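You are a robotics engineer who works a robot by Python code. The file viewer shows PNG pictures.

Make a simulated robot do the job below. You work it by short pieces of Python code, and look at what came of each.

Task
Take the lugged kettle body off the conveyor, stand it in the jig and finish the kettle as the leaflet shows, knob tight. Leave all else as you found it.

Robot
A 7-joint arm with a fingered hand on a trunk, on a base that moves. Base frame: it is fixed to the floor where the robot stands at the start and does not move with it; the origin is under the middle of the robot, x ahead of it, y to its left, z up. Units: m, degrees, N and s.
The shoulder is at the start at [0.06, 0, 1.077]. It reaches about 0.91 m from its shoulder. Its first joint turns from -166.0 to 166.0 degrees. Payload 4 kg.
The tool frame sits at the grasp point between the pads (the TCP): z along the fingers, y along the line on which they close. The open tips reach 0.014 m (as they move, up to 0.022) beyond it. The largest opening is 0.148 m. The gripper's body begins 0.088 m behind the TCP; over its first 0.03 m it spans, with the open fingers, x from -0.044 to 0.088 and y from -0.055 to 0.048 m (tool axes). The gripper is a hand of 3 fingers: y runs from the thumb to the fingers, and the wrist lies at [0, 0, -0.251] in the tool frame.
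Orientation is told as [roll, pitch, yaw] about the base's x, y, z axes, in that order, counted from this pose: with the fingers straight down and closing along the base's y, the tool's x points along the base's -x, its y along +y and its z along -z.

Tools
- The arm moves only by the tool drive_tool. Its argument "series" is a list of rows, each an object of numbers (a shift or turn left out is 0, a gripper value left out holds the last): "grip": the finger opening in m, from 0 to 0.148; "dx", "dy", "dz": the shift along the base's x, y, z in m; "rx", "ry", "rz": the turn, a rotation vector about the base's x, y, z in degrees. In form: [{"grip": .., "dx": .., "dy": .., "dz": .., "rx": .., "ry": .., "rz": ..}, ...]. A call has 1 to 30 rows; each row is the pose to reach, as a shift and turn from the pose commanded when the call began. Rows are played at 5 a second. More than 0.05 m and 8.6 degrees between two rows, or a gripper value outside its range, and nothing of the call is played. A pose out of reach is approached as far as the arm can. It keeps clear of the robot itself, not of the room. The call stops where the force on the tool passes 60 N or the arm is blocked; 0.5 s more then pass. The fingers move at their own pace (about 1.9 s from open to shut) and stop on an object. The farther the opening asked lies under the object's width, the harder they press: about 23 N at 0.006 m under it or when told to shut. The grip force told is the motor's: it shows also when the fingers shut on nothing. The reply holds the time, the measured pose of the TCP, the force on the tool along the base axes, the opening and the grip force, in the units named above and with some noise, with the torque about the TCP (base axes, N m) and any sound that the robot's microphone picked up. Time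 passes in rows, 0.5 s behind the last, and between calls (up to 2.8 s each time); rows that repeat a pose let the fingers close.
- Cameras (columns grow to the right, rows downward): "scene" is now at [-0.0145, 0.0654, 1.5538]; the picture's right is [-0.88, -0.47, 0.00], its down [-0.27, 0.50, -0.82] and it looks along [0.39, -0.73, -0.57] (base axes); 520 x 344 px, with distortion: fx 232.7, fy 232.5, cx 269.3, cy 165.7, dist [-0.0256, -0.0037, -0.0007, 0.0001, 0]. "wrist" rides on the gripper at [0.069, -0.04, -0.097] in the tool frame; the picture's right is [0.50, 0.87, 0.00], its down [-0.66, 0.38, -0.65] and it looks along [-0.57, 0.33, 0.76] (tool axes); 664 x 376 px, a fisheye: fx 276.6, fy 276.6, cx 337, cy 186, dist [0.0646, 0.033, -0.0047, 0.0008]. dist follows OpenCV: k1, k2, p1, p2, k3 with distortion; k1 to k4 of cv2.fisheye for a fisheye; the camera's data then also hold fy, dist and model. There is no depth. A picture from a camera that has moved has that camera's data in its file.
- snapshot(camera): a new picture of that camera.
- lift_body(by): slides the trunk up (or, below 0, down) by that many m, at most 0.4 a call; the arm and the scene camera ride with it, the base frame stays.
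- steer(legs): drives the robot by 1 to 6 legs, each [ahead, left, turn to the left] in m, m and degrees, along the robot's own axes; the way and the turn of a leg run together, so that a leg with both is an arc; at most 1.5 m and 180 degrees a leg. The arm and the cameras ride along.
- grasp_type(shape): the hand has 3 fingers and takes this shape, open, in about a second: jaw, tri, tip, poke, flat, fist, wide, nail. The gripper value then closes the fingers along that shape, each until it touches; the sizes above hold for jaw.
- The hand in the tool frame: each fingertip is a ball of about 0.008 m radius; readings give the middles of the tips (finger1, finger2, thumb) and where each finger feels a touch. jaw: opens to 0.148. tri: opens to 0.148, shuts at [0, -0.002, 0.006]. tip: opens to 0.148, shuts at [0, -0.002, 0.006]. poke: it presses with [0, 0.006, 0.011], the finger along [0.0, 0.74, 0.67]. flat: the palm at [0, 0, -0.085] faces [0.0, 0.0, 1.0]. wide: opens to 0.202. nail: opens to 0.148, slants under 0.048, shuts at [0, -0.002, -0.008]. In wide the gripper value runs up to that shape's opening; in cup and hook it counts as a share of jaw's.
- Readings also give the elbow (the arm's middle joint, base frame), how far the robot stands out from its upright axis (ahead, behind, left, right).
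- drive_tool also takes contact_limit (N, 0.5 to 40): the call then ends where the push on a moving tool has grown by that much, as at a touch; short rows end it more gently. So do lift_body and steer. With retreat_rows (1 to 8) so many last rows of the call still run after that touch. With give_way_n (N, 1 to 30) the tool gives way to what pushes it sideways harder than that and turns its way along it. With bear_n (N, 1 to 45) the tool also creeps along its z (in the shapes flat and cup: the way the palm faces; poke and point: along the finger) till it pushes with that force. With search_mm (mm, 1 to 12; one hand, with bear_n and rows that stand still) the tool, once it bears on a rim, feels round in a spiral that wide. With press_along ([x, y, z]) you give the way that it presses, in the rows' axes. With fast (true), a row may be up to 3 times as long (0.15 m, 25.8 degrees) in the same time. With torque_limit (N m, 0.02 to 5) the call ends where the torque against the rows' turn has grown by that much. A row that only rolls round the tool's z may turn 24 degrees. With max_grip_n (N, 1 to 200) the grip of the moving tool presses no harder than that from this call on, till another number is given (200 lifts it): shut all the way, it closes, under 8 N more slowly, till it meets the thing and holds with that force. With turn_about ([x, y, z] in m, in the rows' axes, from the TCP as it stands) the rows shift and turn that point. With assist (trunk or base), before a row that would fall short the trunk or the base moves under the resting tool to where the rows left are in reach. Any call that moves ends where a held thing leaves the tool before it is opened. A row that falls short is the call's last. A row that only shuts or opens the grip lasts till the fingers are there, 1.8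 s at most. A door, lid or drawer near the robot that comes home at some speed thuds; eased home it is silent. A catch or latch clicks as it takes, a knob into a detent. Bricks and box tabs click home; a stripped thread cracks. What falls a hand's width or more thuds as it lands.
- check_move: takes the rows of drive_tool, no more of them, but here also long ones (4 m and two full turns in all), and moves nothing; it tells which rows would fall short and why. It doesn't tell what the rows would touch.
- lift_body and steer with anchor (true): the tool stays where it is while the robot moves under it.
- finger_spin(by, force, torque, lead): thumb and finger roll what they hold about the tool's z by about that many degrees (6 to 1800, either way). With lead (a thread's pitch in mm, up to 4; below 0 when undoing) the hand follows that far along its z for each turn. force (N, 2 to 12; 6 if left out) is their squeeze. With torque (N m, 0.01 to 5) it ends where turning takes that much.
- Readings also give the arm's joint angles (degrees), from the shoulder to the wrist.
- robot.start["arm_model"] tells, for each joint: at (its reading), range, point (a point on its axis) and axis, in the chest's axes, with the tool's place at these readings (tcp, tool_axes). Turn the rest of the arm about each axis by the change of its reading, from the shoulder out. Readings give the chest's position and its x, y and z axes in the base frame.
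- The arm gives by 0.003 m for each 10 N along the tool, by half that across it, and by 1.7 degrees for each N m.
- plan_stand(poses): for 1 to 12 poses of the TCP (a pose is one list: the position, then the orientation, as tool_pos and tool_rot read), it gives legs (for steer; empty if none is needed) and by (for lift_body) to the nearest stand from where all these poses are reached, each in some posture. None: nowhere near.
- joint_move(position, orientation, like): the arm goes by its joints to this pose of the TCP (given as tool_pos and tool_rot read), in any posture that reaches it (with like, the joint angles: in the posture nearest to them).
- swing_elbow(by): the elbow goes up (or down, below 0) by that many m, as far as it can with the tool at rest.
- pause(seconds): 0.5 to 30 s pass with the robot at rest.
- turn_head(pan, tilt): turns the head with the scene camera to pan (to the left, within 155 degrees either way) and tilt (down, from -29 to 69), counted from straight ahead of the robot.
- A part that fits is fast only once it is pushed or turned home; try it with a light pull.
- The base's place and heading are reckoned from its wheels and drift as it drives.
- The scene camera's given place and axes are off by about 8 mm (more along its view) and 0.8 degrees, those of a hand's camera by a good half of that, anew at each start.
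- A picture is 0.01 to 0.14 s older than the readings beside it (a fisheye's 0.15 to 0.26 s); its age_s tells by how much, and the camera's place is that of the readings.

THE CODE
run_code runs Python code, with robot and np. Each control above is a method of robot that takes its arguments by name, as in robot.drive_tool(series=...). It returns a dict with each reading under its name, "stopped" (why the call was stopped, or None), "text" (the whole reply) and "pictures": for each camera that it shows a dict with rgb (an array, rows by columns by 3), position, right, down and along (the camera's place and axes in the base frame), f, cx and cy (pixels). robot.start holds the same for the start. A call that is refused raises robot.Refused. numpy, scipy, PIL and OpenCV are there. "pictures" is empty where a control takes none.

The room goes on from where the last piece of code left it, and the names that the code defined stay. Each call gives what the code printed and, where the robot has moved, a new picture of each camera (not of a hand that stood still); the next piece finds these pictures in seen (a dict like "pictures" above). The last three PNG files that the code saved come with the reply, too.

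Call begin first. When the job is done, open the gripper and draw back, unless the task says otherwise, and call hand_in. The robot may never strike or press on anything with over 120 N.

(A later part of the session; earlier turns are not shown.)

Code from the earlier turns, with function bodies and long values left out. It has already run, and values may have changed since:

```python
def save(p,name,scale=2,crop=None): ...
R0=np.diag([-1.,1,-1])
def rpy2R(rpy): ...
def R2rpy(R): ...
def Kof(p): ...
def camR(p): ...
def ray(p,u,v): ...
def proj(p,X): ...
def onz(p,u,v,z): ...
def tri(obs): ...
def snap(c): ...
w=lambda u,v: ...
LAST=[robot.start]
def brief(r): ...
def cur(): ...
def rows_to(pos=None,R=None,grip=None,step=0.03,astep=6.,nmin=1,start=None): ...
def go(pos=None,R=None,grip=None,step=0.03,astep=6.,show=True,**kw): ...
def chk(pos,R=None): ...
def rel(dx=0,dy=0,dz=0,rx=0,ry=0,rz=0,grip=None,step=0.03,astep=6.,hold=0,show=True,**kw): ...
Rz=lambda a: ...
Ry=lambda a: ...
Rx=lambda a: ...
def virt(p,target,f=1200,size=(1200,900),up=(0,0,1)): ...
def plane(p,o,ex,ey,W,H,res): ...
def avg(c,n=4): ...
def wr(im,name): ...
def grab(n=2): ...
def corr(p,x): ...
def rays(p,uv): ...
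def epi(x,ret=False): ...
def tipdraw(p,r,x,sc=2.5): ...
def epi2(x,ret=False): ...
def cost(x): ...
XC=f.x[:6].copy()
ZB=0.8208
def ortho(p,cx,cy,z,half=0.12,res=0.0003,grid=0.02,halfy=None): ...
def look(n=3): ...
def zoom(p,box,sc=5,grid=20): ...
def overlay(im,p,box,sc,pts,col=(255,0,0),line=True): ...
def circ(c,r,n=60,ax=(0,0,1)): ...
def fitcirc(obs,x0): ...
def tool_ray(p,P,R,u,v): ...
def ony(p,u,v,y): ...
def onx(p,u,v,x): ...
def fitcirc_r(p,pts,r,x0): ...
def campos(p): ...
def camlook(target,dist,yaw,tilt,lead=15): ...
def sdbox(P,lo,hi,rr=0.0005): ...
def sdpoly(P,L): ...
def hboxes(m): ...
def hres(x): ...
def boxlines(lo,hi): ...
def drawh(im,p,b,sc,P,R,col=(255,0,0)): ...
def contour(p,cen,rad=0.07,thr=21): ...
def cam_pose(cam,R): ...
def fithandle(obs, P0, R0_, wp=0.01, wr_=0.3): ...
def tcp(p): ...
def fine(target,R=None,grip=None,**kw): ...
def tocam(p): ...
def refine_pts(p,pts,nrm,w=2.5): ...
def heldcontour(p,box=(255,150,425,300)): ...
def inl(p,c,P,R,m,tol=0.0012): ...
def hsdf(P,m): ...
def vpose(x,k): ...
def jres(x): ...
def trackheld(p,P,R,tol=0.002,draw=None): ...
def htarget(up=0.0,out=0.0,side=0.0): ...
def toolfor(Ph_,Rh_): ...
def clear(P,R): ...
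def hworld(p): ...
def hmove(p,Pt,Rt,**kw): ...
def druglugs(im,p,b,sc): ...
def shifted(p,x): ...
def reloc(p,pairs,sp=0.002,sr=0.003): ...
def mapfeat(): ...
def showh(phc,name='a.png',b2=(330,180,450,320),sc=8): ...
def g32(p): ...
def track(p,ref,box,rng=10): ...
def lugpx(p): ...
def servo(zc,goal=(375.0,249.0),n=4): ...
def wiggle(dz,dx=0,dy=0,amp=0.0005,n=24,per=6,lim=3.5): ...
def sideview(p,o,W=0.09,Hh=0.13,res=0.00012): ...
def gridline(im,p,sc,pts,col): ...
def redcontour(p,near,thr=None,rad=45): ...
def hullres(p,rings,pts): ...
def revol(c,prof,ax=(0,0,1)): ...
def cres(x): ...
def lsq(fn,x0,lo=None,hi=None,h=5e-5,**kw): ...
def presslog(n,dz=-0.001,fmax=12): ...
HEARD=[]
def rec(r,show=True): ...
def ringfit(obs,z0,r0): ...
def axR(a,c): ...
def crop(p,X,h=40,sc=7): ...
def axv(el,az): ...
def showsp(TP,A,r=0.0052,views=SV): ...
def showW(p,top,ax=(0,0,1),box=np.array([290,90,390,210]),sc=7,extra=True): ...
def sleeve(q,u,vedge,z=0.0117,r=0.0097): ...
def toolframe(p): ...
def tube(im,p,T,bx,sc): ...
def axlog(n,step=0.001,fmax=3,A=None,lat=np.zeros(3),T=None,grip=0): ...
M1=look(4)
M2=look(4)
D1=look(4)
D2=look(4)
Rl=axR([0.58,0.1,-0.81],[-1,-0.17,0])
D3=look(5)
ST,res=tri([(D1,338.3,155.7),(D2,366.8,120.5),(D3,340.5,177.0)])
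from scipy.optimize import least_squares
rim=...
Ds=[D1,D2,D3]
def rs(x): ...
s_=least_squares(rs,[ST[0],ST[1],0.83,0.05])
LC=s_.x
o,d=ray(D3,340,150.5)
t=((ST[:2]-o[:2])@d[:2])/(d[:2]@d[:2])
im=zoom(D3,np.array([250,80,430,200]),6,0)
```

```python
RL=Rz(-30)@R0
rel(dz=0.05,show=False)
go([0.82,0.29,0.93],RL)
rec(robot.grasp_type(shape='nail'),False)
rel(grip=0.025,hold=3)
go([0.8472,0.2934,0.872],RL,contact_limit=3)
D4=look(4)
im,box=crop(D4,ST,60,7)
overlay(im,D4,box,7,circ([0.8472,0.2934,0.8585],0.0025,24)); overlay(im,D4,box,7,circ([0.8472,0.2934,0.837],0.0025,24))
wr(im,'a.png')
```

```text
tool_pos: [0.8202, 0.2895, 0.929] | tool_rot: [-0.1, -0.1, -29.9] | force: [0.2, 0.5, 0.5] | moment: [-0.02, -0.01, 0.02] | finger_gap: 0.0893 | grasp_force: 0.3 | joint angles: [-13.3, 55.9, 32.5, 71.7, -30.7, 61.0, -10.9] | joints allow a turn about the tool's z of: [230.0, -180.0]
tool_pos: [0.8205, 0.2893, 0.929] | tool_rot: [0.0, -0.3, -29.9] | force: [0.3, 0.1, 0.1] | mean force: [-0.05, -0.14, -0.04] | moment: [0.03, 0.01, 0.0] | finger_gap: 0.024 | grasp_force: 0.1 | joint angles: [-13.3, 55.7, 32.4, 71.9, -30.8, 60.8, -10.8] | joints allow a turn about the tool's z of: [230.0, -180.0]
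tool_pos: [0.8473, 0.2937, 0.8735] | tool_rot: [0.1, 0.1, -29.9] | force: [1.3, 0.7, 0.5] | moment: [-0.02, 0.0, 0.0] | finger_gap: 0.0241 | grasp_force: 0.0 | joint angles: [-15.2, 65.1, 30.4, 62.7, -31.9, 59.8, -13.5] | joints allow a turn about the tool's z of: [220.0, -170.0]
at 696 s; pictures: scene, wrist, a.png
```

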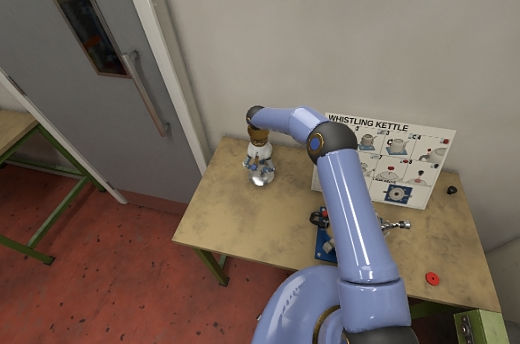

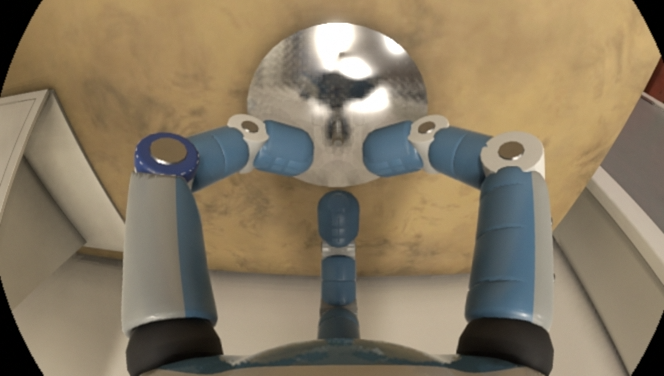

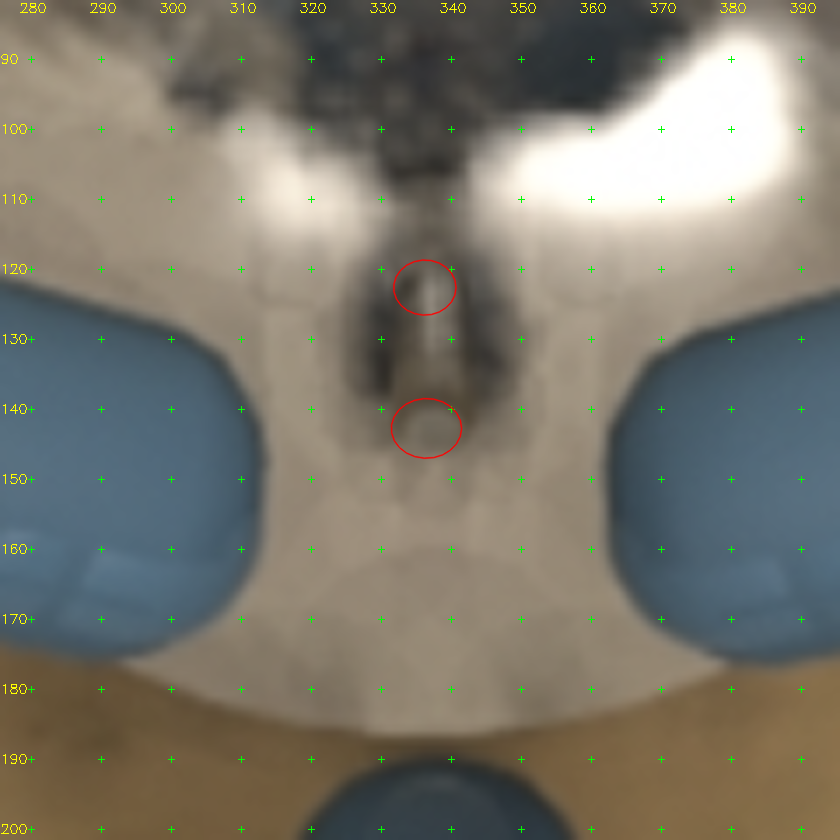

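```python
def ft(): print([l for l in LAST[0]['text'].split('\n') if l.startswith(('fingertips','touch'))])
F0=np.mean([rec(robot.pause(seconds=2),False)['mean force'] for i in range(1)],0)
go([0.8475,0.2937,0.846],RL,contact_limit=2.5,step=0.01)
fine([0.8475,0.2937,0.8385],RL,contact_limit=2.5,step=0.004,hold=2)
rel(grip=0,hold=10,max_grip_n=8); ft()
D5=look(3)
rel(dz=0.012,step=0.003,grip=0,hold=3); ft()
F1=rec(robot.pause(seconds=2),False)['mean force']; print(F0,F1)
D6=look(3)
bx=np.array([200,10,480,240])
wr(np.hstack([zoom(D5,bx,2,0),zoom(D6,bx,2,0)]),'a.png')
```

```text
tool_pos: [0.8481, 0.2913, 0.8449] | tool_rot: [0.1, 0.2, -29.9] | force: [-0.6, -0.4, -0.2] | moment: [-0.01, 0.01, 0.0] | finger_gap: 0.0241 | grasp_force: 0.1 | joint angles: [-15.8, 68.1, 29.4, 61.7, -32.5, 57.5, -13.5] | joints allow a turn about the tool's z of: [220.0, -170.0]
tool_pos: [0.8478, 0.2942, 0.8378] | tool_rot: [-0.2, -0.2, -30.4] | force: [-0.9, -1.1, 0.9] | mean force: [-0.28, -0.03, -0.25] | moment: [-0.04, 0.02, -0.02] | finger_gap: 0.0241 | grasp_force: 0.0 | touch: [-, -, [0.0011, -0.0181, -0.0001]] | joint angles: [-16.6, 69.0, 28.8, 60.9, -32.6, 57.5, -12.7] | joints allow a turn about the tool's z of: [220.0, -170.0]
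tool_pos: [0.8479, 0.2943, 0.8373] | tool_rot: [-0.2, -0.2, -30.4] | force: [0.2, -0.6, -0.7] | mean force: [0.07, 0.04, 0.32] | moment: [0.01, 0.01, 0.01] | finger_gap: 0.0031 | grasp_force: 8.0 | touch: [[0.0029, 0.0015, -0.0061], [-0.001, 0.0004, -0.0074], [0.002, -0.0031, -0.0088]] | joint angles: [-16.6, 69.0, 28.8, 60.9, -32.6, 57.4, -12.7] | joints allow a turn about the tool's z of: [220.0, -170.0]
['fingertips: [[0.0073, 0.0038, -0.0088], [-0.0061, 0.0049, -0.0091], [0.0003, -0.0102, -0.0088]]', 'touch: [[0.0029, 0.0015, -0.0061], [-0.001, 0.0004, -0.0074], [0.002, -0.0031, -0.0088]]']
tool_pos: [0.8483, 0.2954, 0.8484] | tool_rot: [-0.2, -0.2, -30.4] | force: [-1.0, 0.1, -0.3] | mean force: [-0.04, 0.02, -0.27] | moment: [0.0, 0.02, -0.01] | finger_gap: 0.0027 | grasp_force: 8.0 | touch: [[0.0027, 0.0005, -0.0077], [-0.001, 0.0016, -0.0087], [0.0014, -0.0024, -0.0096]] | joint angles: [-16.5, 67.7, 29.0, 61.3, -32.3, 58.3, -12.7] | joints allow a turn about the tool's z of: [220.0, -170.0]
['fingertips: [[0.0068, 0.0044, -0.0092], [-0.0058, 0.0053, -0.009], [0.0003, -0.0087, -0.0085]]', 'touch: [[0.0027, 0.0005, -0.0077], [-0.001, 0.0016, -0.0087], [0.0014, -0.0024, -0.0096]]']
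[-0.12  0.18  0.03] [-0.09, 0.11, -0.56]
at 708 s; pictures: scene, wrist, a.png
```

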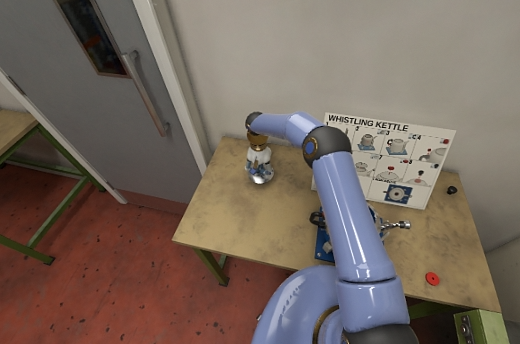

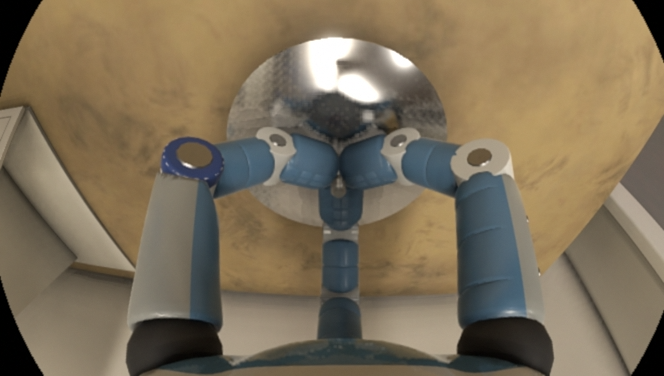

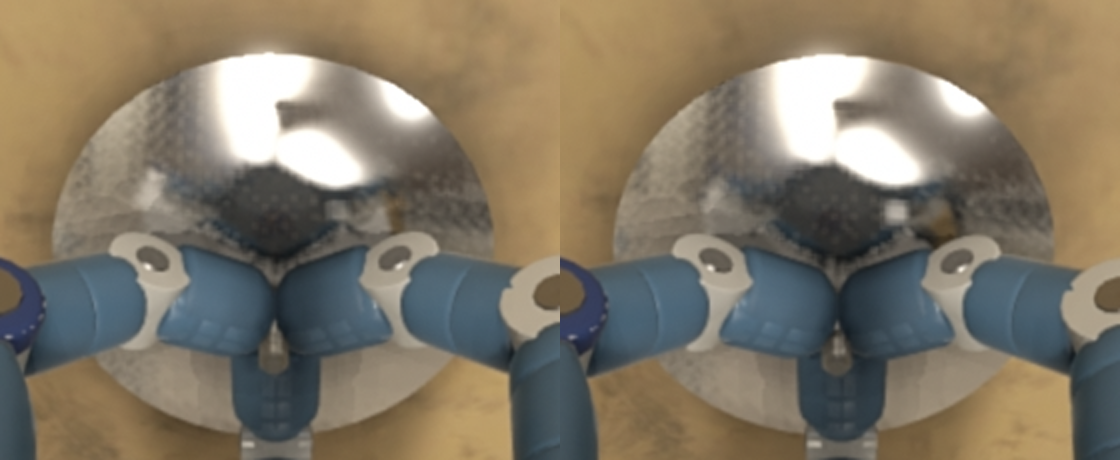

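```python
go([0.78,0.27,0.90],RL,step=0.012,grip=0,show=False)
go([0.68,0.17,1.025],RL,step=0.015,grip=0)
go([0.6428,-0.040,1.03],RL,step=0.015,grip=0); ft()
D7=look(4)
def rimfit(p,c0,tool=True):
    pass
q=tocam(D7); bx=np.array([190,0,490,260]); im=zoom(q,bx,3,0)
overlay(im,q,bx,3,circ([0,0,0.8373-0.829],0.0537,64))
overlay(im,D7,bx,3,circ([0.6428,-0.040,0.983],0.049,64),(0,255,255))
wr(im,'a.png')
q=tocam(D5); im=zoom(q,bx,3,0)
overlay(im,q,bx,3,circ([0,0,0.8373-0.829],0.0537,64)); wr(im,'b.png')
```

```text
tool_pos: [0.6805, 0.171, 1.0254] | tool_rot: [0.3, 0.1, -29.9] | force: [-0.7, -1.0, -0.2] | moment: [-0.02, -0.01, 0.02] | finger_gap: 0.0021 | grasp_force: 8.0 | touch: [[0.0035, 0.0024, -0.0072], [-0.0012, 0.0032, -0.0058], [0.0008, -0.0033, -0.0081]] | joint angles: [9.0, 20.6, 42.7, 115.0, -17.7, 50.7, -16.8] | joints allow a turn about the tool's z of: [210.0, -190.0]
tool_pos: [0.6426, -0.0398, 1.0305] | tool_rot: [0.1, -0.1, -29.9] | force: [-0.3, -0.1, 0.2] | moment: [0.01, 0.01, 0.04] | finger_gap: 0.0026 | grasp_force: 8.1 | touch: [[0.0035, 0.0025, -0.0068], [-0.0014, 0.0016, -0.0069], [0.0018, -0.0035, -0.0077]] | joint angles: [38.8, 4.3, 34.6, 130.5, -3.4, 45.8, -61.9] | joints allow a turn about the tool's z of: [230.0, -110.0]
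['fingertips: [[0.0061, 0.0054, -0.0082], [-0.0051, 0.0049, -0.0081], [0.0003, -0.0087, -0.0085]]', 'touch: [[0.0035, 0.0025, -0.0068], [-0.0014, 0.0016, -0.0069], [0.0018, -0.0035, -0.0077]]']
at 717 s; pictures: scene, wrist, a.png, b.png
```

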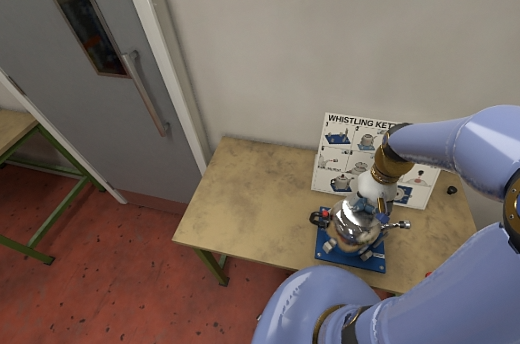

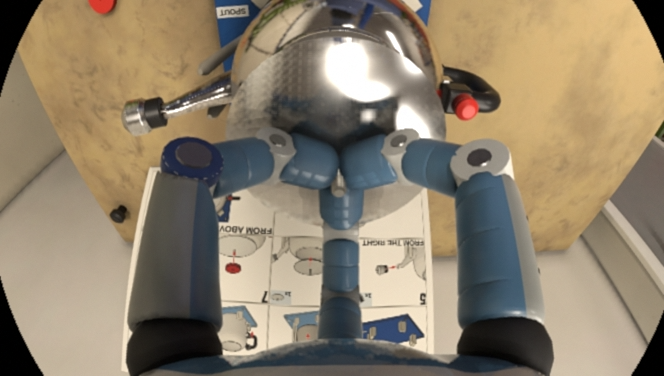

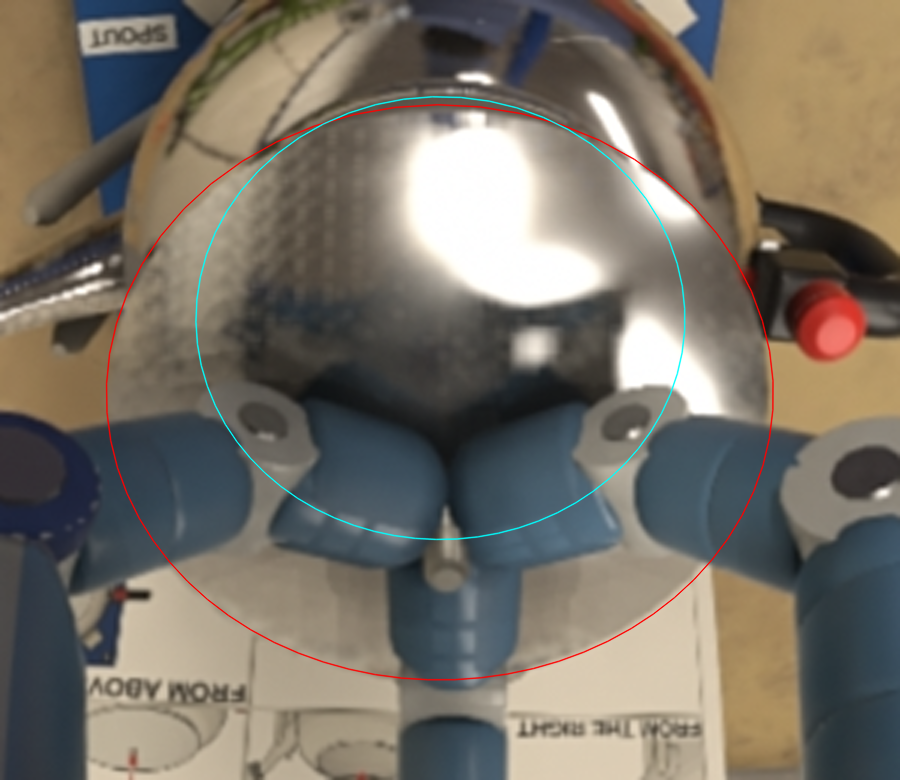

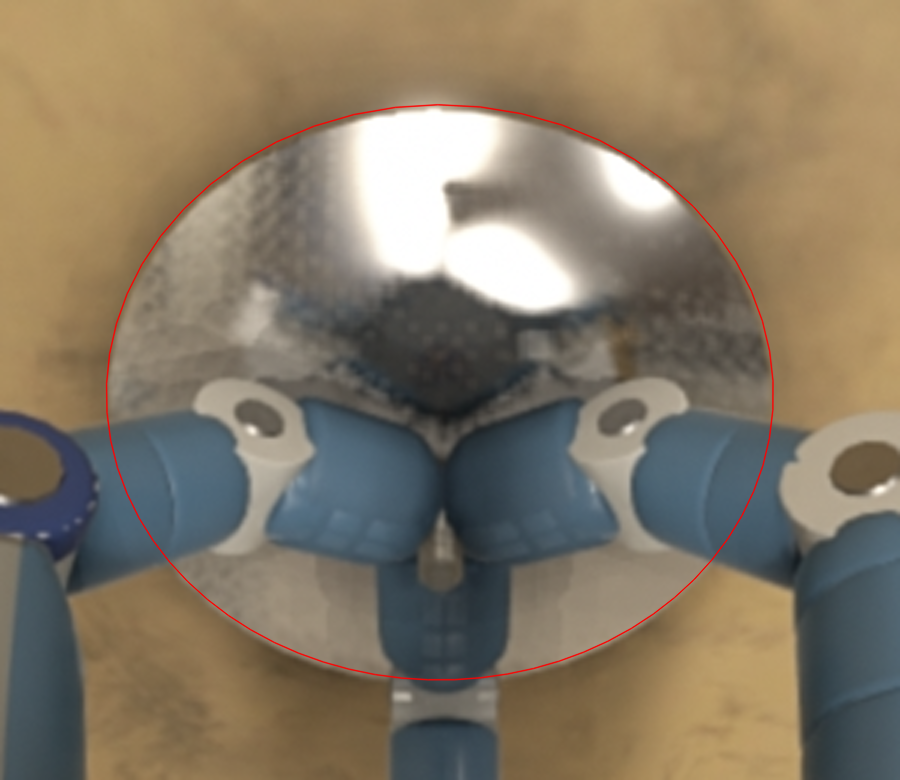

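```python
go([0.6428,-0.0402,1.008],RL,step=0.006,grip=0,show=False)
fine([0.6428,-0.0402,1.004],RL,grip=0,hold=2)
def zlog(n,dz=-0.001,fmax=2,grip=0,dxy=(0,0)):
    for i in range(n):
        r=rel(dxy[0],dxy[1],dz,hold=3,show=False,grip=grip); p=corr(snap('wrist'),XC); P=(campos(p)+cur()[0])/2
        print(i,P.round(4),r['mean force'],r['moment'],r['finger_gap'],r['grasp_force'],r['stopped'] or '')
        if np.linalg.norm(r['mean force'])>fmax: break
    return p
zlog(14,fmax=1.5)
D8=look(4)
q=tocam(D8); im=zoom(q,bx,3,0)
overlay(im,q,bx,3,circ([0,0,0.8373-0.829],0.0537,64)); wr(im,'a.png')
```

```text
tool_pos: [0.6436, -0.0405, 1.0038] | tool_rot: [-0.2, 0.1, -30.3] | force: [-0.3, -0.4, 0.0] | mean force: [0.2, 0.01, -0.5] | moment: [0.03, 0.0, -0.03] | finger_gap: 0.0031 | grasp_force: 7.9 | touch: [[0.0029, 0.0016, -0.0071], [-0.0009, 0.002, -0.007], [0.0011, -0.0039, -0.0077]] | joint angles: [37.1, 8.7, 33.8, 132.2, -7.5, 41.0, -57.6] | joints allow a turn about the tool's z of: [230.0, -170.0]
0 [ 0.643  -0.0403  1.0024] [0.16, 0.38, -0.41] [-0.02, -0.01, 0.0] 0.0031 8.1 
1 [ 0.6429 -0.0401  1.0009] [0.29, -0.05, -0.98] [0.0, -0.02, -0.03] 0.0031 8.1 
2 [ 0.6435 -0.0411  1.0003] [-0.21, -0.43, -0.94] [0.02, 0.0, 0.02] 0.0031 7.8 
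3 [ 0.6425 -0.0405  0.9979] [0.0, -0.02, -0.71] [-0.01, -0.03, 0.0] 0.0031 8.0 
4 [ 0.6425 -0.0405  0.9976] [0.22, 0.15, -0.54] [-0.01, -0.02, 0.04] 0.0031 8.4 
5 [ 0.6435 -0.0406  0.997 ] [-0.13, -0.18, -0.37] [-0.02, -0.01, 0.02] 0.0031 8.9 
6 [ 0.6432 -0.0403  0.9966] [-0.27, 0.02, -0.8] [-0.01, 0.02, -0.01] 0.0031 8.1 
7 [ 0.6433 -0.0404  0.9963] [-0.4, 0.03, -0.09] [-0.02, -0.03, -0.03] 0.003 7.9 
8 [ 0.6432 -0.0403  0.9962] [-0.45, 0.46, 0.16] [-0.01, -0.01, 0.01] 0.003 7.7 
9 [ 0.6435 -0.0407  0.9949] [-0.31, 2.4, 1.39] [0.0, 0.0, -0.02] 0.003 7.9
at 728 s; pictures: scene, wrist, a.png
```

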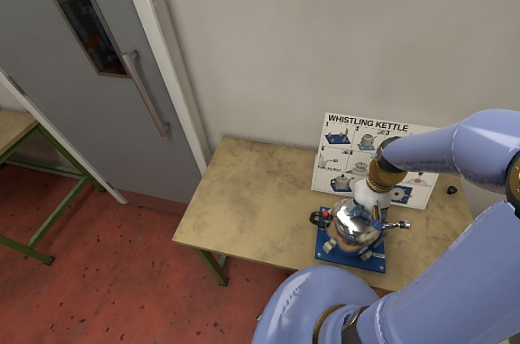

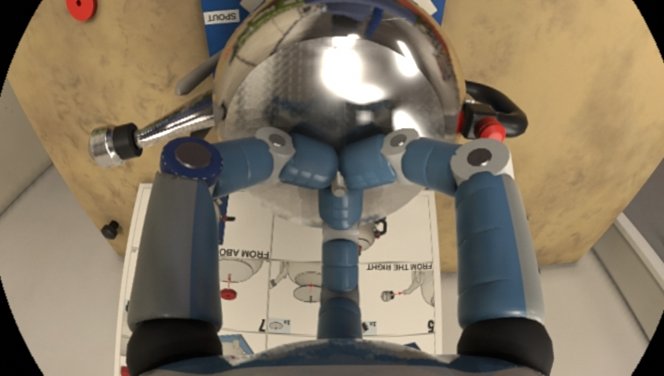

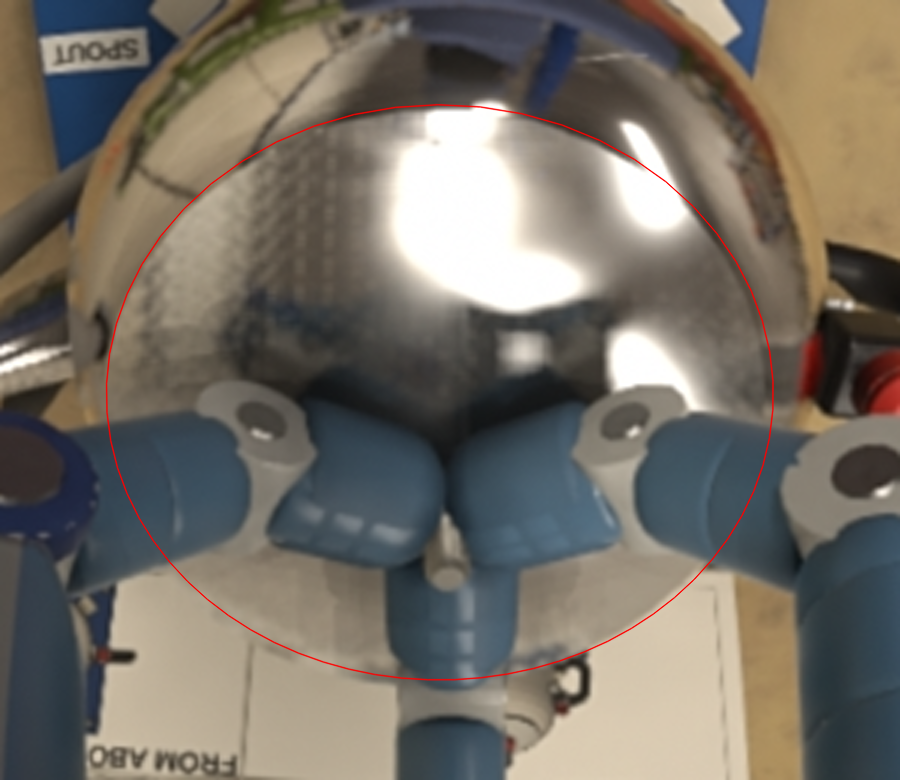

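```python
zlog(1,dz=0,dxy=(0,0.0008),fmax=5)
zlog(5,fmax=4)
D9=look(4)
q=tocam(D9); im=zoom(q,bx,3,0)
overlay(im,q,bx,3,circ([0,0,0.8373-0.829],0.0537,64)); wr(im,'a.png')
```

```text
0 [ 0.6427 -0.0397  0.9936] [-0.05, 0.31, 2.32] [0.0, 0.02, 0.0] 0.0034 8.1 
0 [ 0.6437 -0.0398  0.9918] [-0.03, -0.27, -0.28] [0.01, 0.0, 0.01] 0.0033 8.5 
1 [ 0.6431 -0.0403  0.9912] [-0.04, -0.13, 0.31] [-0.02, -0.04, -0.05] 0.0034 7.9 
2 [ 0.6431 -0.0403  0.9912] [0.14, 0.03, 0.54] [0.04, 0.0, -0.01] 0.0034 7.8 
3 [ 0.6432 -0.0402  0.9908] [0.11, 0.07, 5.67] [0.01, 0.01, -0.01] 0.0037 8.3
at 733 s; pictures: scene, wrist, a.png
```

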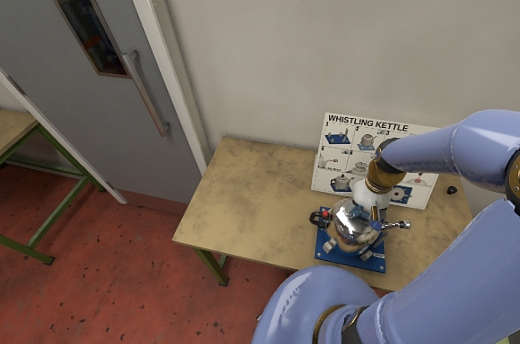

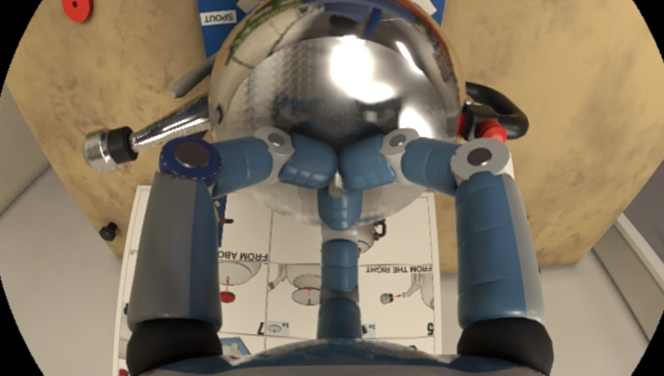

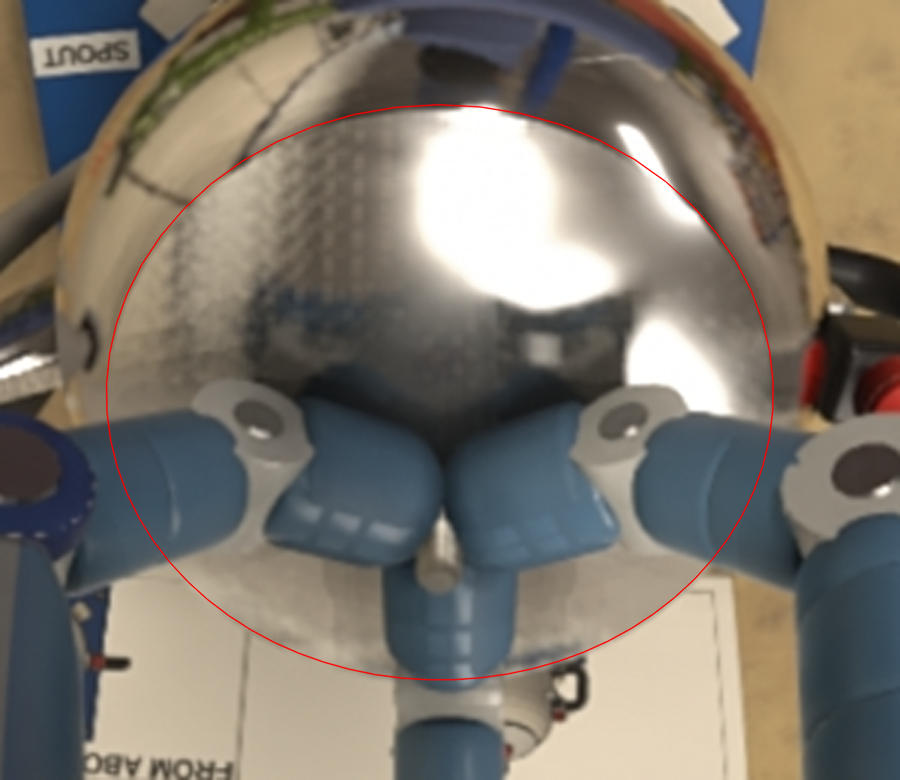

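```python
nH=len(HEARD)
for k in range(7):
    zlog(1,fmax=20)
    if len(HEARD)>nH or LAST[0]['mean force'][2]>14: break
ft()
D10=look(3)
q=tocam(D10); im=zoom(q,bx,3,0)
overlay(im,q,bx,3,circ([0,0,0.8373-0.829],0.0537,64)); wr(im,'a.png')
```

```text
0 [ 0.6432 -0.0399  0.9898] [0.04, 0.13, 6.74] [0.01, -0.01, -0.01] 0.0037 7.7 
0 [ 0.6432 -0.0399  0.9902] [1.41, -0.1, 8.92] [0.06, 0.03, 0.0] 0.0038 8.5 
0 [ 0.6434 -0.0395  0.9906] [0.04, -0.09, 12.18] [0.04, -0.05, -0.01] 0.0044 7.9 
** 737.0 ['heard: snap']
0 [ 0.6436 -0.0399  0.9901] [1.07, 0.01, 15.12] [0.0, 0.0, 0.02] 0.0048 7.5 
['fingertips: [[0.0077, 0.005, -0.0095], [-0.0055, 0.004, -0.0098], [0.0008, -0.0106, -0.0103]]', 'touch: [[0.0039, 0.0036, -0.0042], [-0.0031, 0.0031, -0.0045], [0.0008, -0.0056, -0.0067]]']
at 738 s; pictures: scene, wrist, a.png
```

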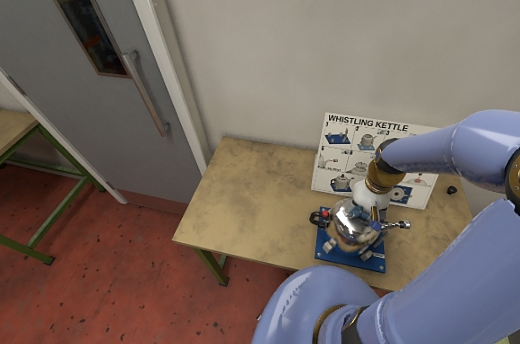

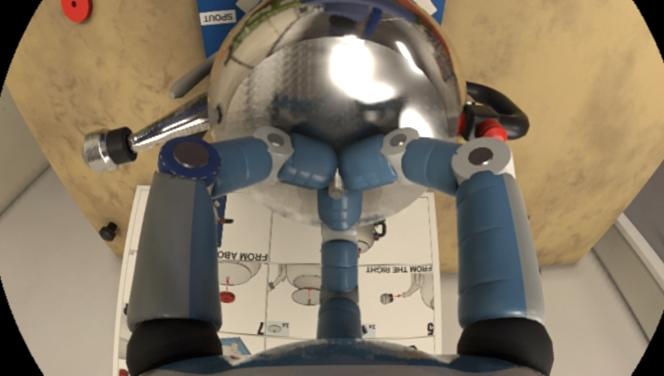

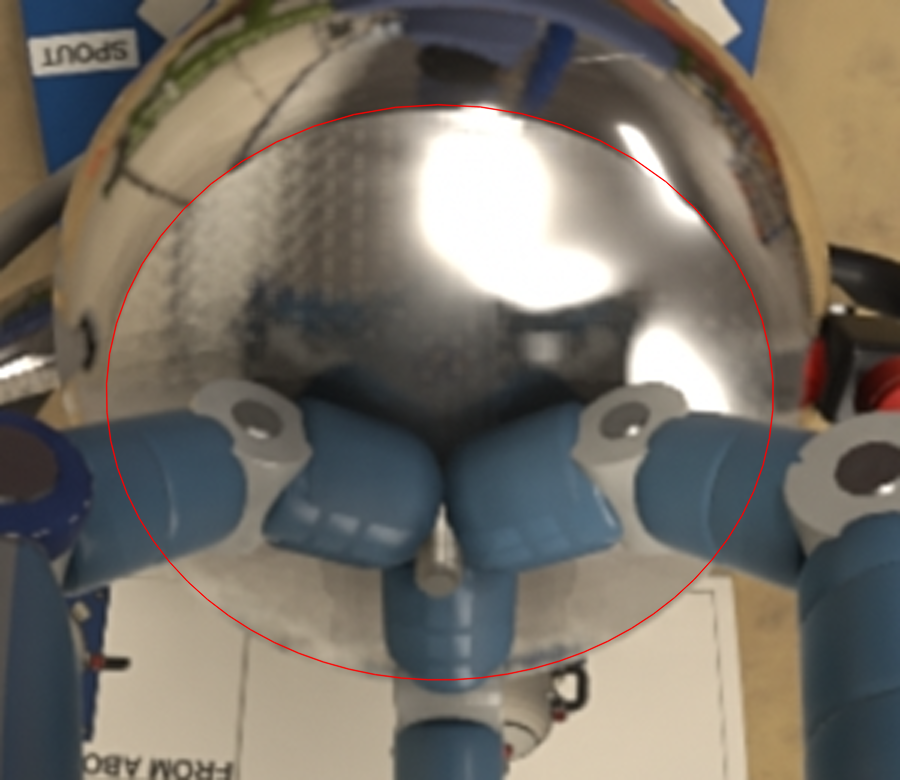

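```python
print(HEARD)
for k in range(10):
    zlog(1,dz=0.001,fmax=30)
    if LAST[0]['mean force'][2]<-1.6: break
rel(dz=-0.0007,hold=2,grip=0,show=False)
rel(grip=0.04,hold=5)
rel(dz=0.03,step=0.01,contact_limit=3)
K1=look(4)
im,box=crop(K1,[0.643,-0.04,1.0],50,8); wr(im,'a.png')
```

```text
[(645.3, ['heard: snap']), (737.0, ['heard: snap'])]
0 [ 0.6436 -0.0397  0.9903] [-0.76, 0.4, 9.93] [0.05, -0.04, -0.03] 0.0047 9.1 
0 [ 0.6433 -0.0391  0.9909] [-1.26, 0.74, 8.25] [0.04, -0.03, 0.01] 0.0046 8.6 
0 [ 0.6433 -0.0392  0.991 ] [-0.6, 2.67, 6.84] [0.05, 0.02, -0.03] 0.0046 8.1 
0 [ 0.6434 -0.0389  0.9914] [-0.78, 2.54, 4.09] [0.02, -0.04, 0.0] 0.0043 7.9 
0 [ 0.6433 -0.0393  0.991 ] [-0.42, 1.53, 1.46] [0.03, 0.03, -0.03] 0.0038 7.7 
0 [ 0.6432 -0.0392  0.9911] [-0.1, 0.46, 0.29] [0.0, 0.01, 0.02] 0.0038 7.8 
0 [ 0.6431 -0.0399  0.9908] [-0.24, -0.22, -1.49] [0.03, 0.01, -0.02] 0.0035 8.3 
0 [ 0.6429 -0.04    0.9931] [-0.04, 0.24, -4.16] [0.02, -0.01, 0.01] 0.0033 7.8 
tool_pos: [0.6424, -0.0401, 0.994] | tool_rot: [-0.2, 0.1, -30.2] | force: [-0.1, 0.8, 0.5] | mean force: [-0.01, 0.02, -0.87] | moment: [0.01, 0.02, -0.03] | finger_gap: 0.0386 | grasp_force: 0.0 | joint angles: [36.2, 10.3, 33.2, 132.7, -9.1, 39.1, -56.0] | joints allow a turn about the tool's z of: [240.0, -170.0]
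tool_pos: [0.6438, -0.0399, 1.0212] | tool_rot: [-0.2, 0.1, -30.2] | force: [-0.1, 0.1, -0.3] | moment: [-0.02, -0.02, 0.01] | finger_gap: 0.0386 | grasp_force: 0.1 | joint angles: [37.6, 5.9, 33.8, 130.8, -4.8, 44.6, -60.1] | joints allow a turn about the tool's z of: [230.0, -170.0]
at 750 s; pictures: scene, wrist, a.png
```

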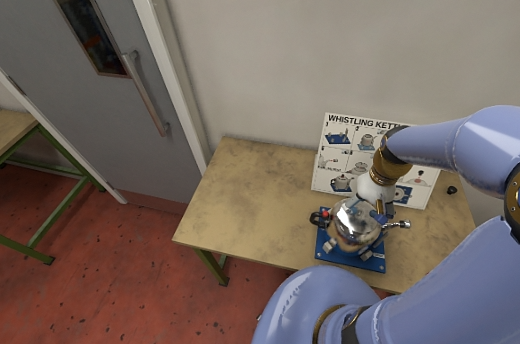

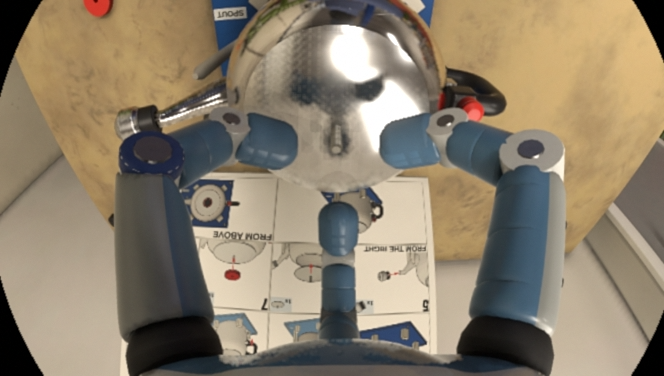

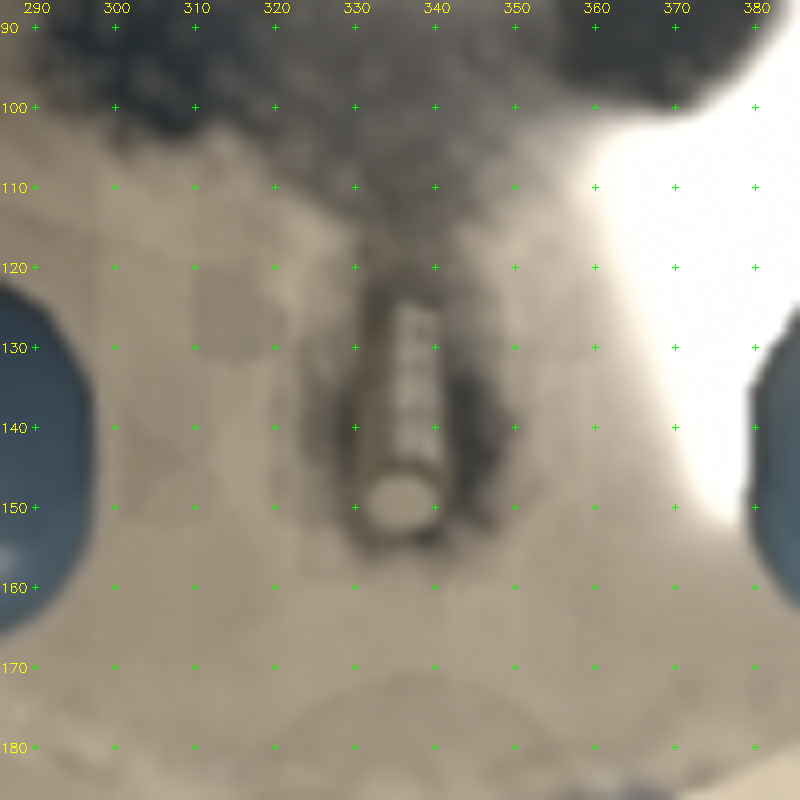

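```python
rel(dz=0.01,show=False)
go([0.643,-0.04,1.028],Rz(-120)@R0,astep=8)
K2=look(4)
im2,box=crop(K2,[0.643,-0.04,1.0],50,6)
go([0.62,-0.12,1.06],Rz(-70)@R0,astep=8,show=False)
go([0.57,-0.31,1.04],Rz(-30)@R0,astep=8,show=False)
chk([0.55,-0.32,0.82],RL)
go([0.555,-0.32,0.875],RL)
A1=look(4)
im3,box=crop(A1,[0.55,-0.32,0.825],50,6)
wr(np.hstack([im2,im3]),'a.png')
```

```text
tool_pos: [0.6446, -0.0382, 1.0276] | tool_rot: [-0.1, -0.2, -120.0] | force: [0.0, -0.5, -0.2] | moment: [0.02, 0.02, -0.01] | finger_gap: 0.0386 | grasp_force: 0.1 | joint angles: [30.4, 4.5, 26.2, 130.5, -2.8, 45.6, 27.8] | joints allow a turn about the tool's z of: [140.0, -200.0]
every row is in reach
fingertips at the last pose, as now bent (base frame): [[0.535, -0.296, 0.83], [0.577, -0.32, 0.83], [0.535, -0.345, 0.83]]
tool_pos: [0.5549, -0.3209, 0.877] | tool_rot: [0.0, -0.3, -30.0] | force: [-0.3, -0.2, -0.8] | moment: [-0.01, 0.01, 0.0] | finger_gap: 0.0387 | grasp_force: 0.0 | joint angles: [61.3, 33.8, 8.4, 122.2, -11.3, 24.4, -103.8] | joints allow a turn about the tool's z of: [340.0, -120.0]
at 760 s; pictures: scene, wrist, a.png
```

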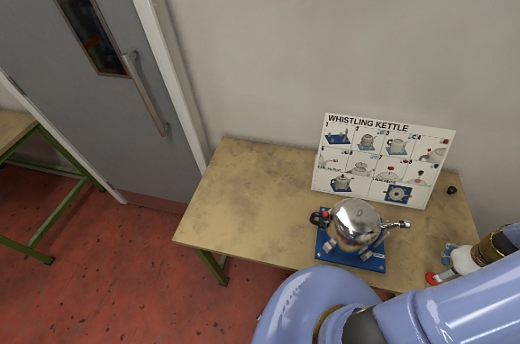

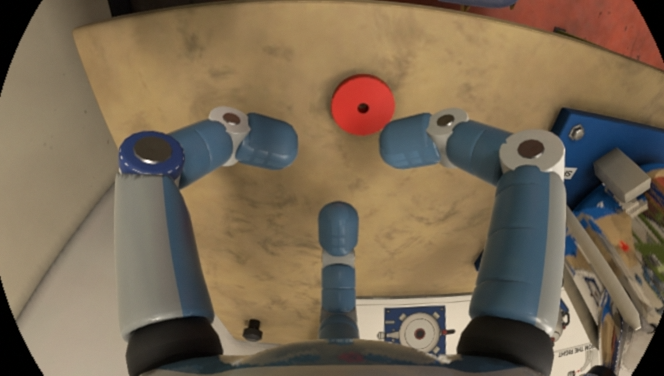

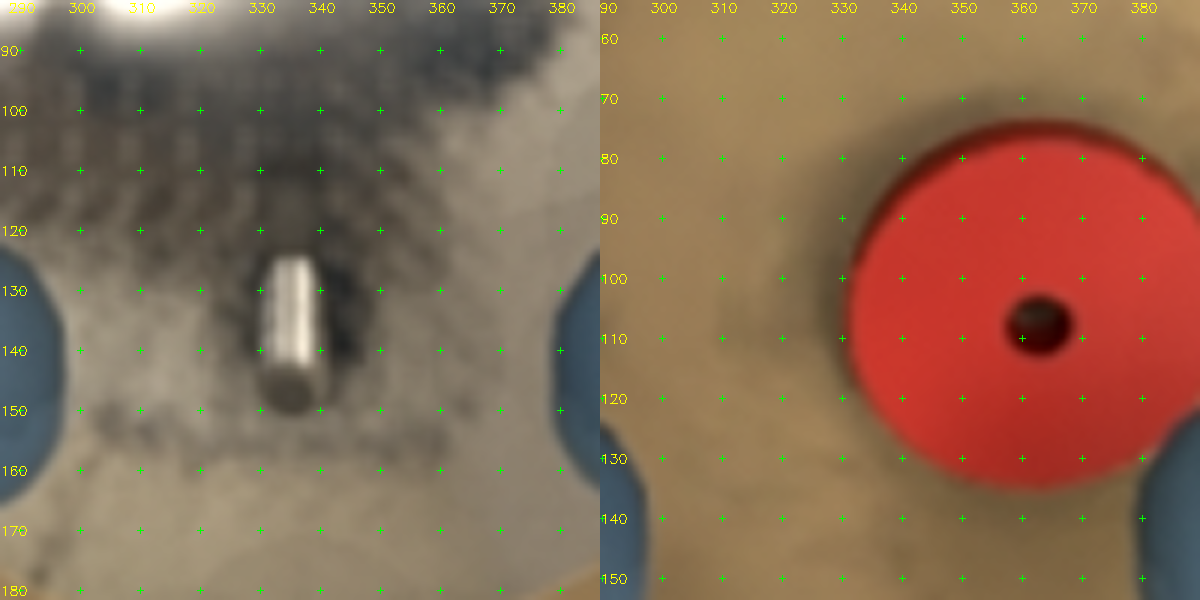

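```python
SK,res=tri([(K1,335.8,149.3),(K2,335.0,146.6)]); print('stud top',SK,res)
go([0.575,-0.30,0.862],Rz(-100)@R0,astep=8,contact_limit=3)
A2=look(4)
A1c=onz(A1,362.8,107.8,0.828); print(A1c)
im,box=crop(A2,A1c,55,7); wr(im,'a.png')
```

```text
stud top [ 0.6417 -0.0401  1.014 ] [0.0001, 0.0001]
tool_pos: [0.5736, -0.3002, 0.8618] | tool_rot: [0.0, 0.3, -100.1] | force: [-0.2, 0.2, 0.8] | moment: [-0.01, -0.02, 0.01] | finger_gap: 0.0387 | grasp_force: 0.1 | joint angles: [43.6, 35.9, -7.3, 122.6, 12.2, 22.3, -50.5] | joints allow a turn about the tool's z of: [270.0, -190.0]
[ 0.55133081 -0.30672431  0.828     ]
at 762 s; pictures: scene, wrist, a.png
```

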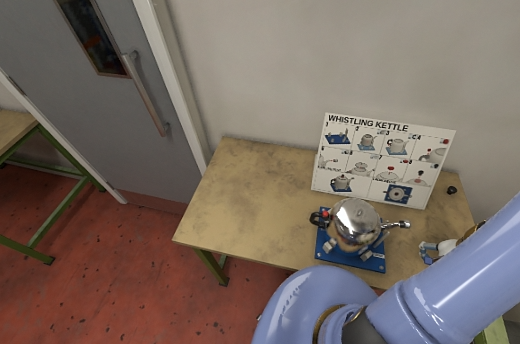

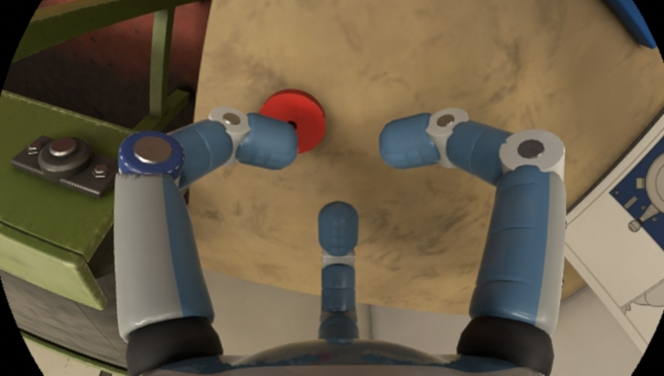

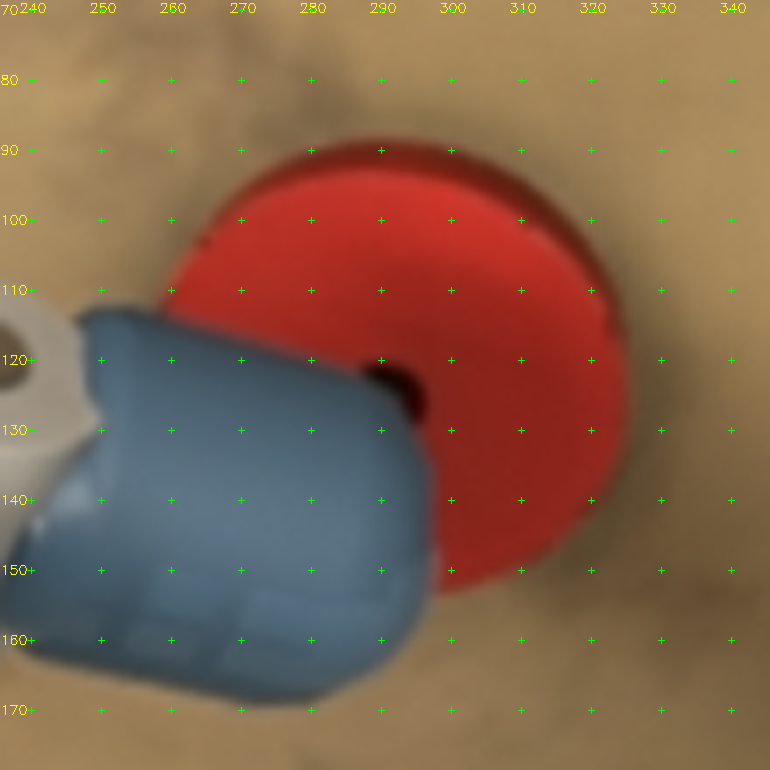

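```python
AC,res=tri([(A1,362.8,107.8),(A2,290.3,125.8)]); print(AC,res)
for u,v in((331.0,107),(362,135.2),(363,76.8)): print(np.linalg.norm(onz(A1,u,v,AC[2])[:2]-AC[:2]).round(4))
print('hole r',np.linalg.norm(onz(A1,357.0,107.8,AC[2])-onz(A1,368.8,107.8,AC[2]))/2)
go([AC[0],AC[1],0.85],RL,astep=8,contact_limit=3,grip=0.047)
A3=look(4); ft()
im,box=crop(A3,AC,55,7)
for c in revol([AC[0],AC[1],0],[(0.0188,ZB),(0.0188,AC[2]),(0.0035,AC[2])]): overlay(im,A3,box,7,c,(0,255,255))
wr(im,'a.png')
```

```text
[ 0.5508 -0.307   0.8295] [0.0002, 0.0002]
0.0185
0.0186
0.0192
hole r 0.0034639606666969805
tool_pos: [0.5518, -0.3053, 0.8497] | tool_rot: [0.2, 0.3, -29.8] | force: [-0.1, -0.2, 0.4] | moment: [-0.01, 0.03, -0.02] | finger_gap: 0.0474 | grasp_force: 0.1 | joint angles: [60.3, 37.2, 8.4, 124.1, -15.2, 19.9, -99.2] | joints allow a turn about the tool's z of: [340.0, -120.0]
['fingertips: [[0.027, 0.0157, -0.0078], [-0.0273, 0.016, -0.0076], [0.0, -0.032, -0.0075]]']
at 765 s; pictures: scene, wrist, a.png
```

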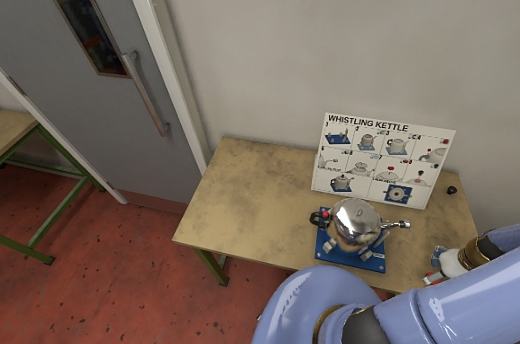

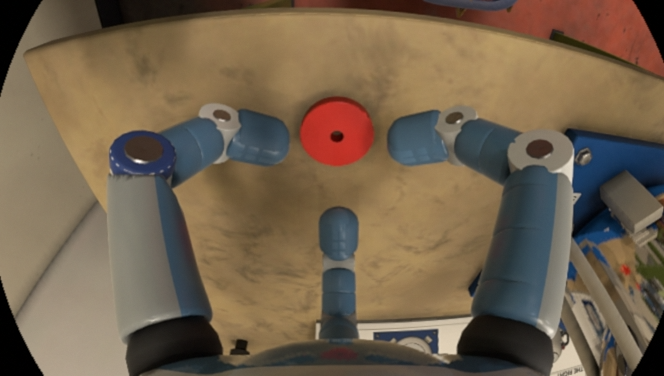

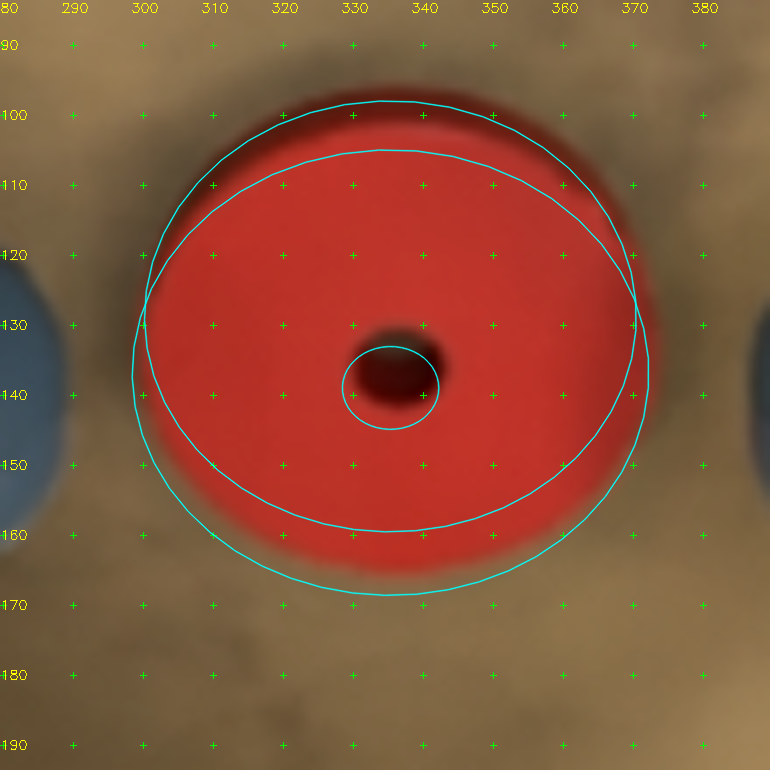

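```python
Ac=onz(A3,336.5,135.9,0.828); print(Ac)
go([Ac[0],Ac[1],0.828],RL,contact_limit=2.5,step=0.008,show=False)
fine([Ac[0],Ac[1],0.825],RL,contact_limit=2.5,hold=1)
rel(dz=-0.008,step=0.002,contact_limit=2.5)
rel(hold=3,bear_n=2.5,max_grip_n=5)
rel(grip=0,hold=9,max_grip_n=5,bear_n=2.5); ft()
A4=look(3)
rel(dz=0.016,step=0.004,grip=0,hold=2); ft()
A5=look(3)
bxa=np.array([270,100,410,230])
wr(np.hstack([zoom(A4,bxa,4,10),zoom(A5,bxa,4,10)]),'a.png')
```

```text
[ 0.5498531  -0.30637813  0.828     ]
tool_pos: [0.5502, -0.306, 0.8251] | tool_rot: [-0.3, 0.0, -30.1] | force: [0.1, 0.3, -1.1] | moment: [0.01, 0.0, 0.0] | finger_gap: 0.0474 | grasp_force: 0.0 | joint angles: [58.5, 40.9, 6.3, 123.9, -16.3, 15.9, -97.8] | joints allow a turn about the tool's z of: [350.0, -120.0]
tool_pos: [0.5501, -0.3063, 0.8191] | tool_rot: [-0.1, 0.0, -29.7] | force: [-0.3, 0.2, 1.7] | moment: [0.04, 0.03, 0.01] | finger_gap: 0.0485 | grasp_force: 0.0 | touch: [[0.0238, 0.0135, -0.0005], -, -] | joint angles: [58.8, 41.9, 6.4, 123.6, -16.6, 15.2, -98.1] | joints allow a turn about the tool's z of: [350.0, -120.0] | stopped in row 4: the force on the tool changed by as much as was asked; the commanded pose now lies on the row's line, as far along as the tool got
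tool_pos: [0.5501, -0.3063, 0.819] | tool_rot: [-0.2, 0.0, -29.7] | force: [0.2, 0.5, 2.7] | mean force: [-0.3, -0.22, 2.26] | moment: [0.03, -0.01, 0.02] | finger_gap: 0.0487 | grasp_force: 0.0 | touch: [[0.023, 0.0142, -0.0007], [-0.0232, 0.0141, -0.0002], [0.0007, -0.0278, -0.0002]] | joint angles: [58.8, 41.9, 6.4, 123.6, -16.6, 15.2, -98.1] | joints allow a turn about the tool's z of: [350.0, -120.0]
tool_pos: [0.5496, -0.3062, 0.8183] | tool_rot: [-0.2, -0.1, -29.7] | force: [0.5, -0.8, 4.4] | mean force: [0.0, -0.07, 2.03] | moment: [-0.03, -0.01, 0.02] | finger_gap: 0.0354 | grasp_force: 5.0 | touch: [[0.0168, 0.0091, -0.0081], [-0.0172, 0.0084, -0.0058], [0.0011, -0.0221, -0.0064]] | joint angles: [58.7, 42.1, 6.3, 123.6, -16.6, 15.0, -97.9] | joints allow a turn about the tool's z of: [350.0, -120.0]
['fingertips: [[0.0223, 0.0122, -0.0088], [-0.021, 0.0126, -0.0093], [0.0004, -0.0263, -0.0088]]', 'touch: [[0.0168, 0.0091, -0.0081], [-0.0172, 0.0084, -0.0058], [0.0011, -0.0221, -0.0064]]']
tool_pos: [0.5509, -0.307, 0.8356] | tool_rot: [-0.2, 0.0, -29.7] | force: [0.1, 0.1, 0.0] | mean force: [-0.09, 0.54, -0.12] | moment: [-0.01, -0.04, 0.0] | finger_gap: 0.035 | grasp_force: 4.6 | touch: [[0.0163, 0.0097, -0.0095], [-0.0163, 0.0083, -0.0091], [0.0012, -0.0197, -0.0092]] | joint angles: [59.8, 39.5, 7.5, 124.0, -16.3, 17.3, -98.4] | joints allow a turn about the tool's z of: [350.0, -120.0]
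['fingertips: [[0.0223, 0.0122, -0.0088], [-0.021, 0.0126, -0.0093], [0.0004, -0.0263, -0.0088]]', 'touch: [[0.0163, 0.0097, -0.0095], [-0.0163, 0.0083, -0.0091], [0.0012, -0.0197, -0.0092]]']
at 775 s; pictures: scene, wrist, a.png
```

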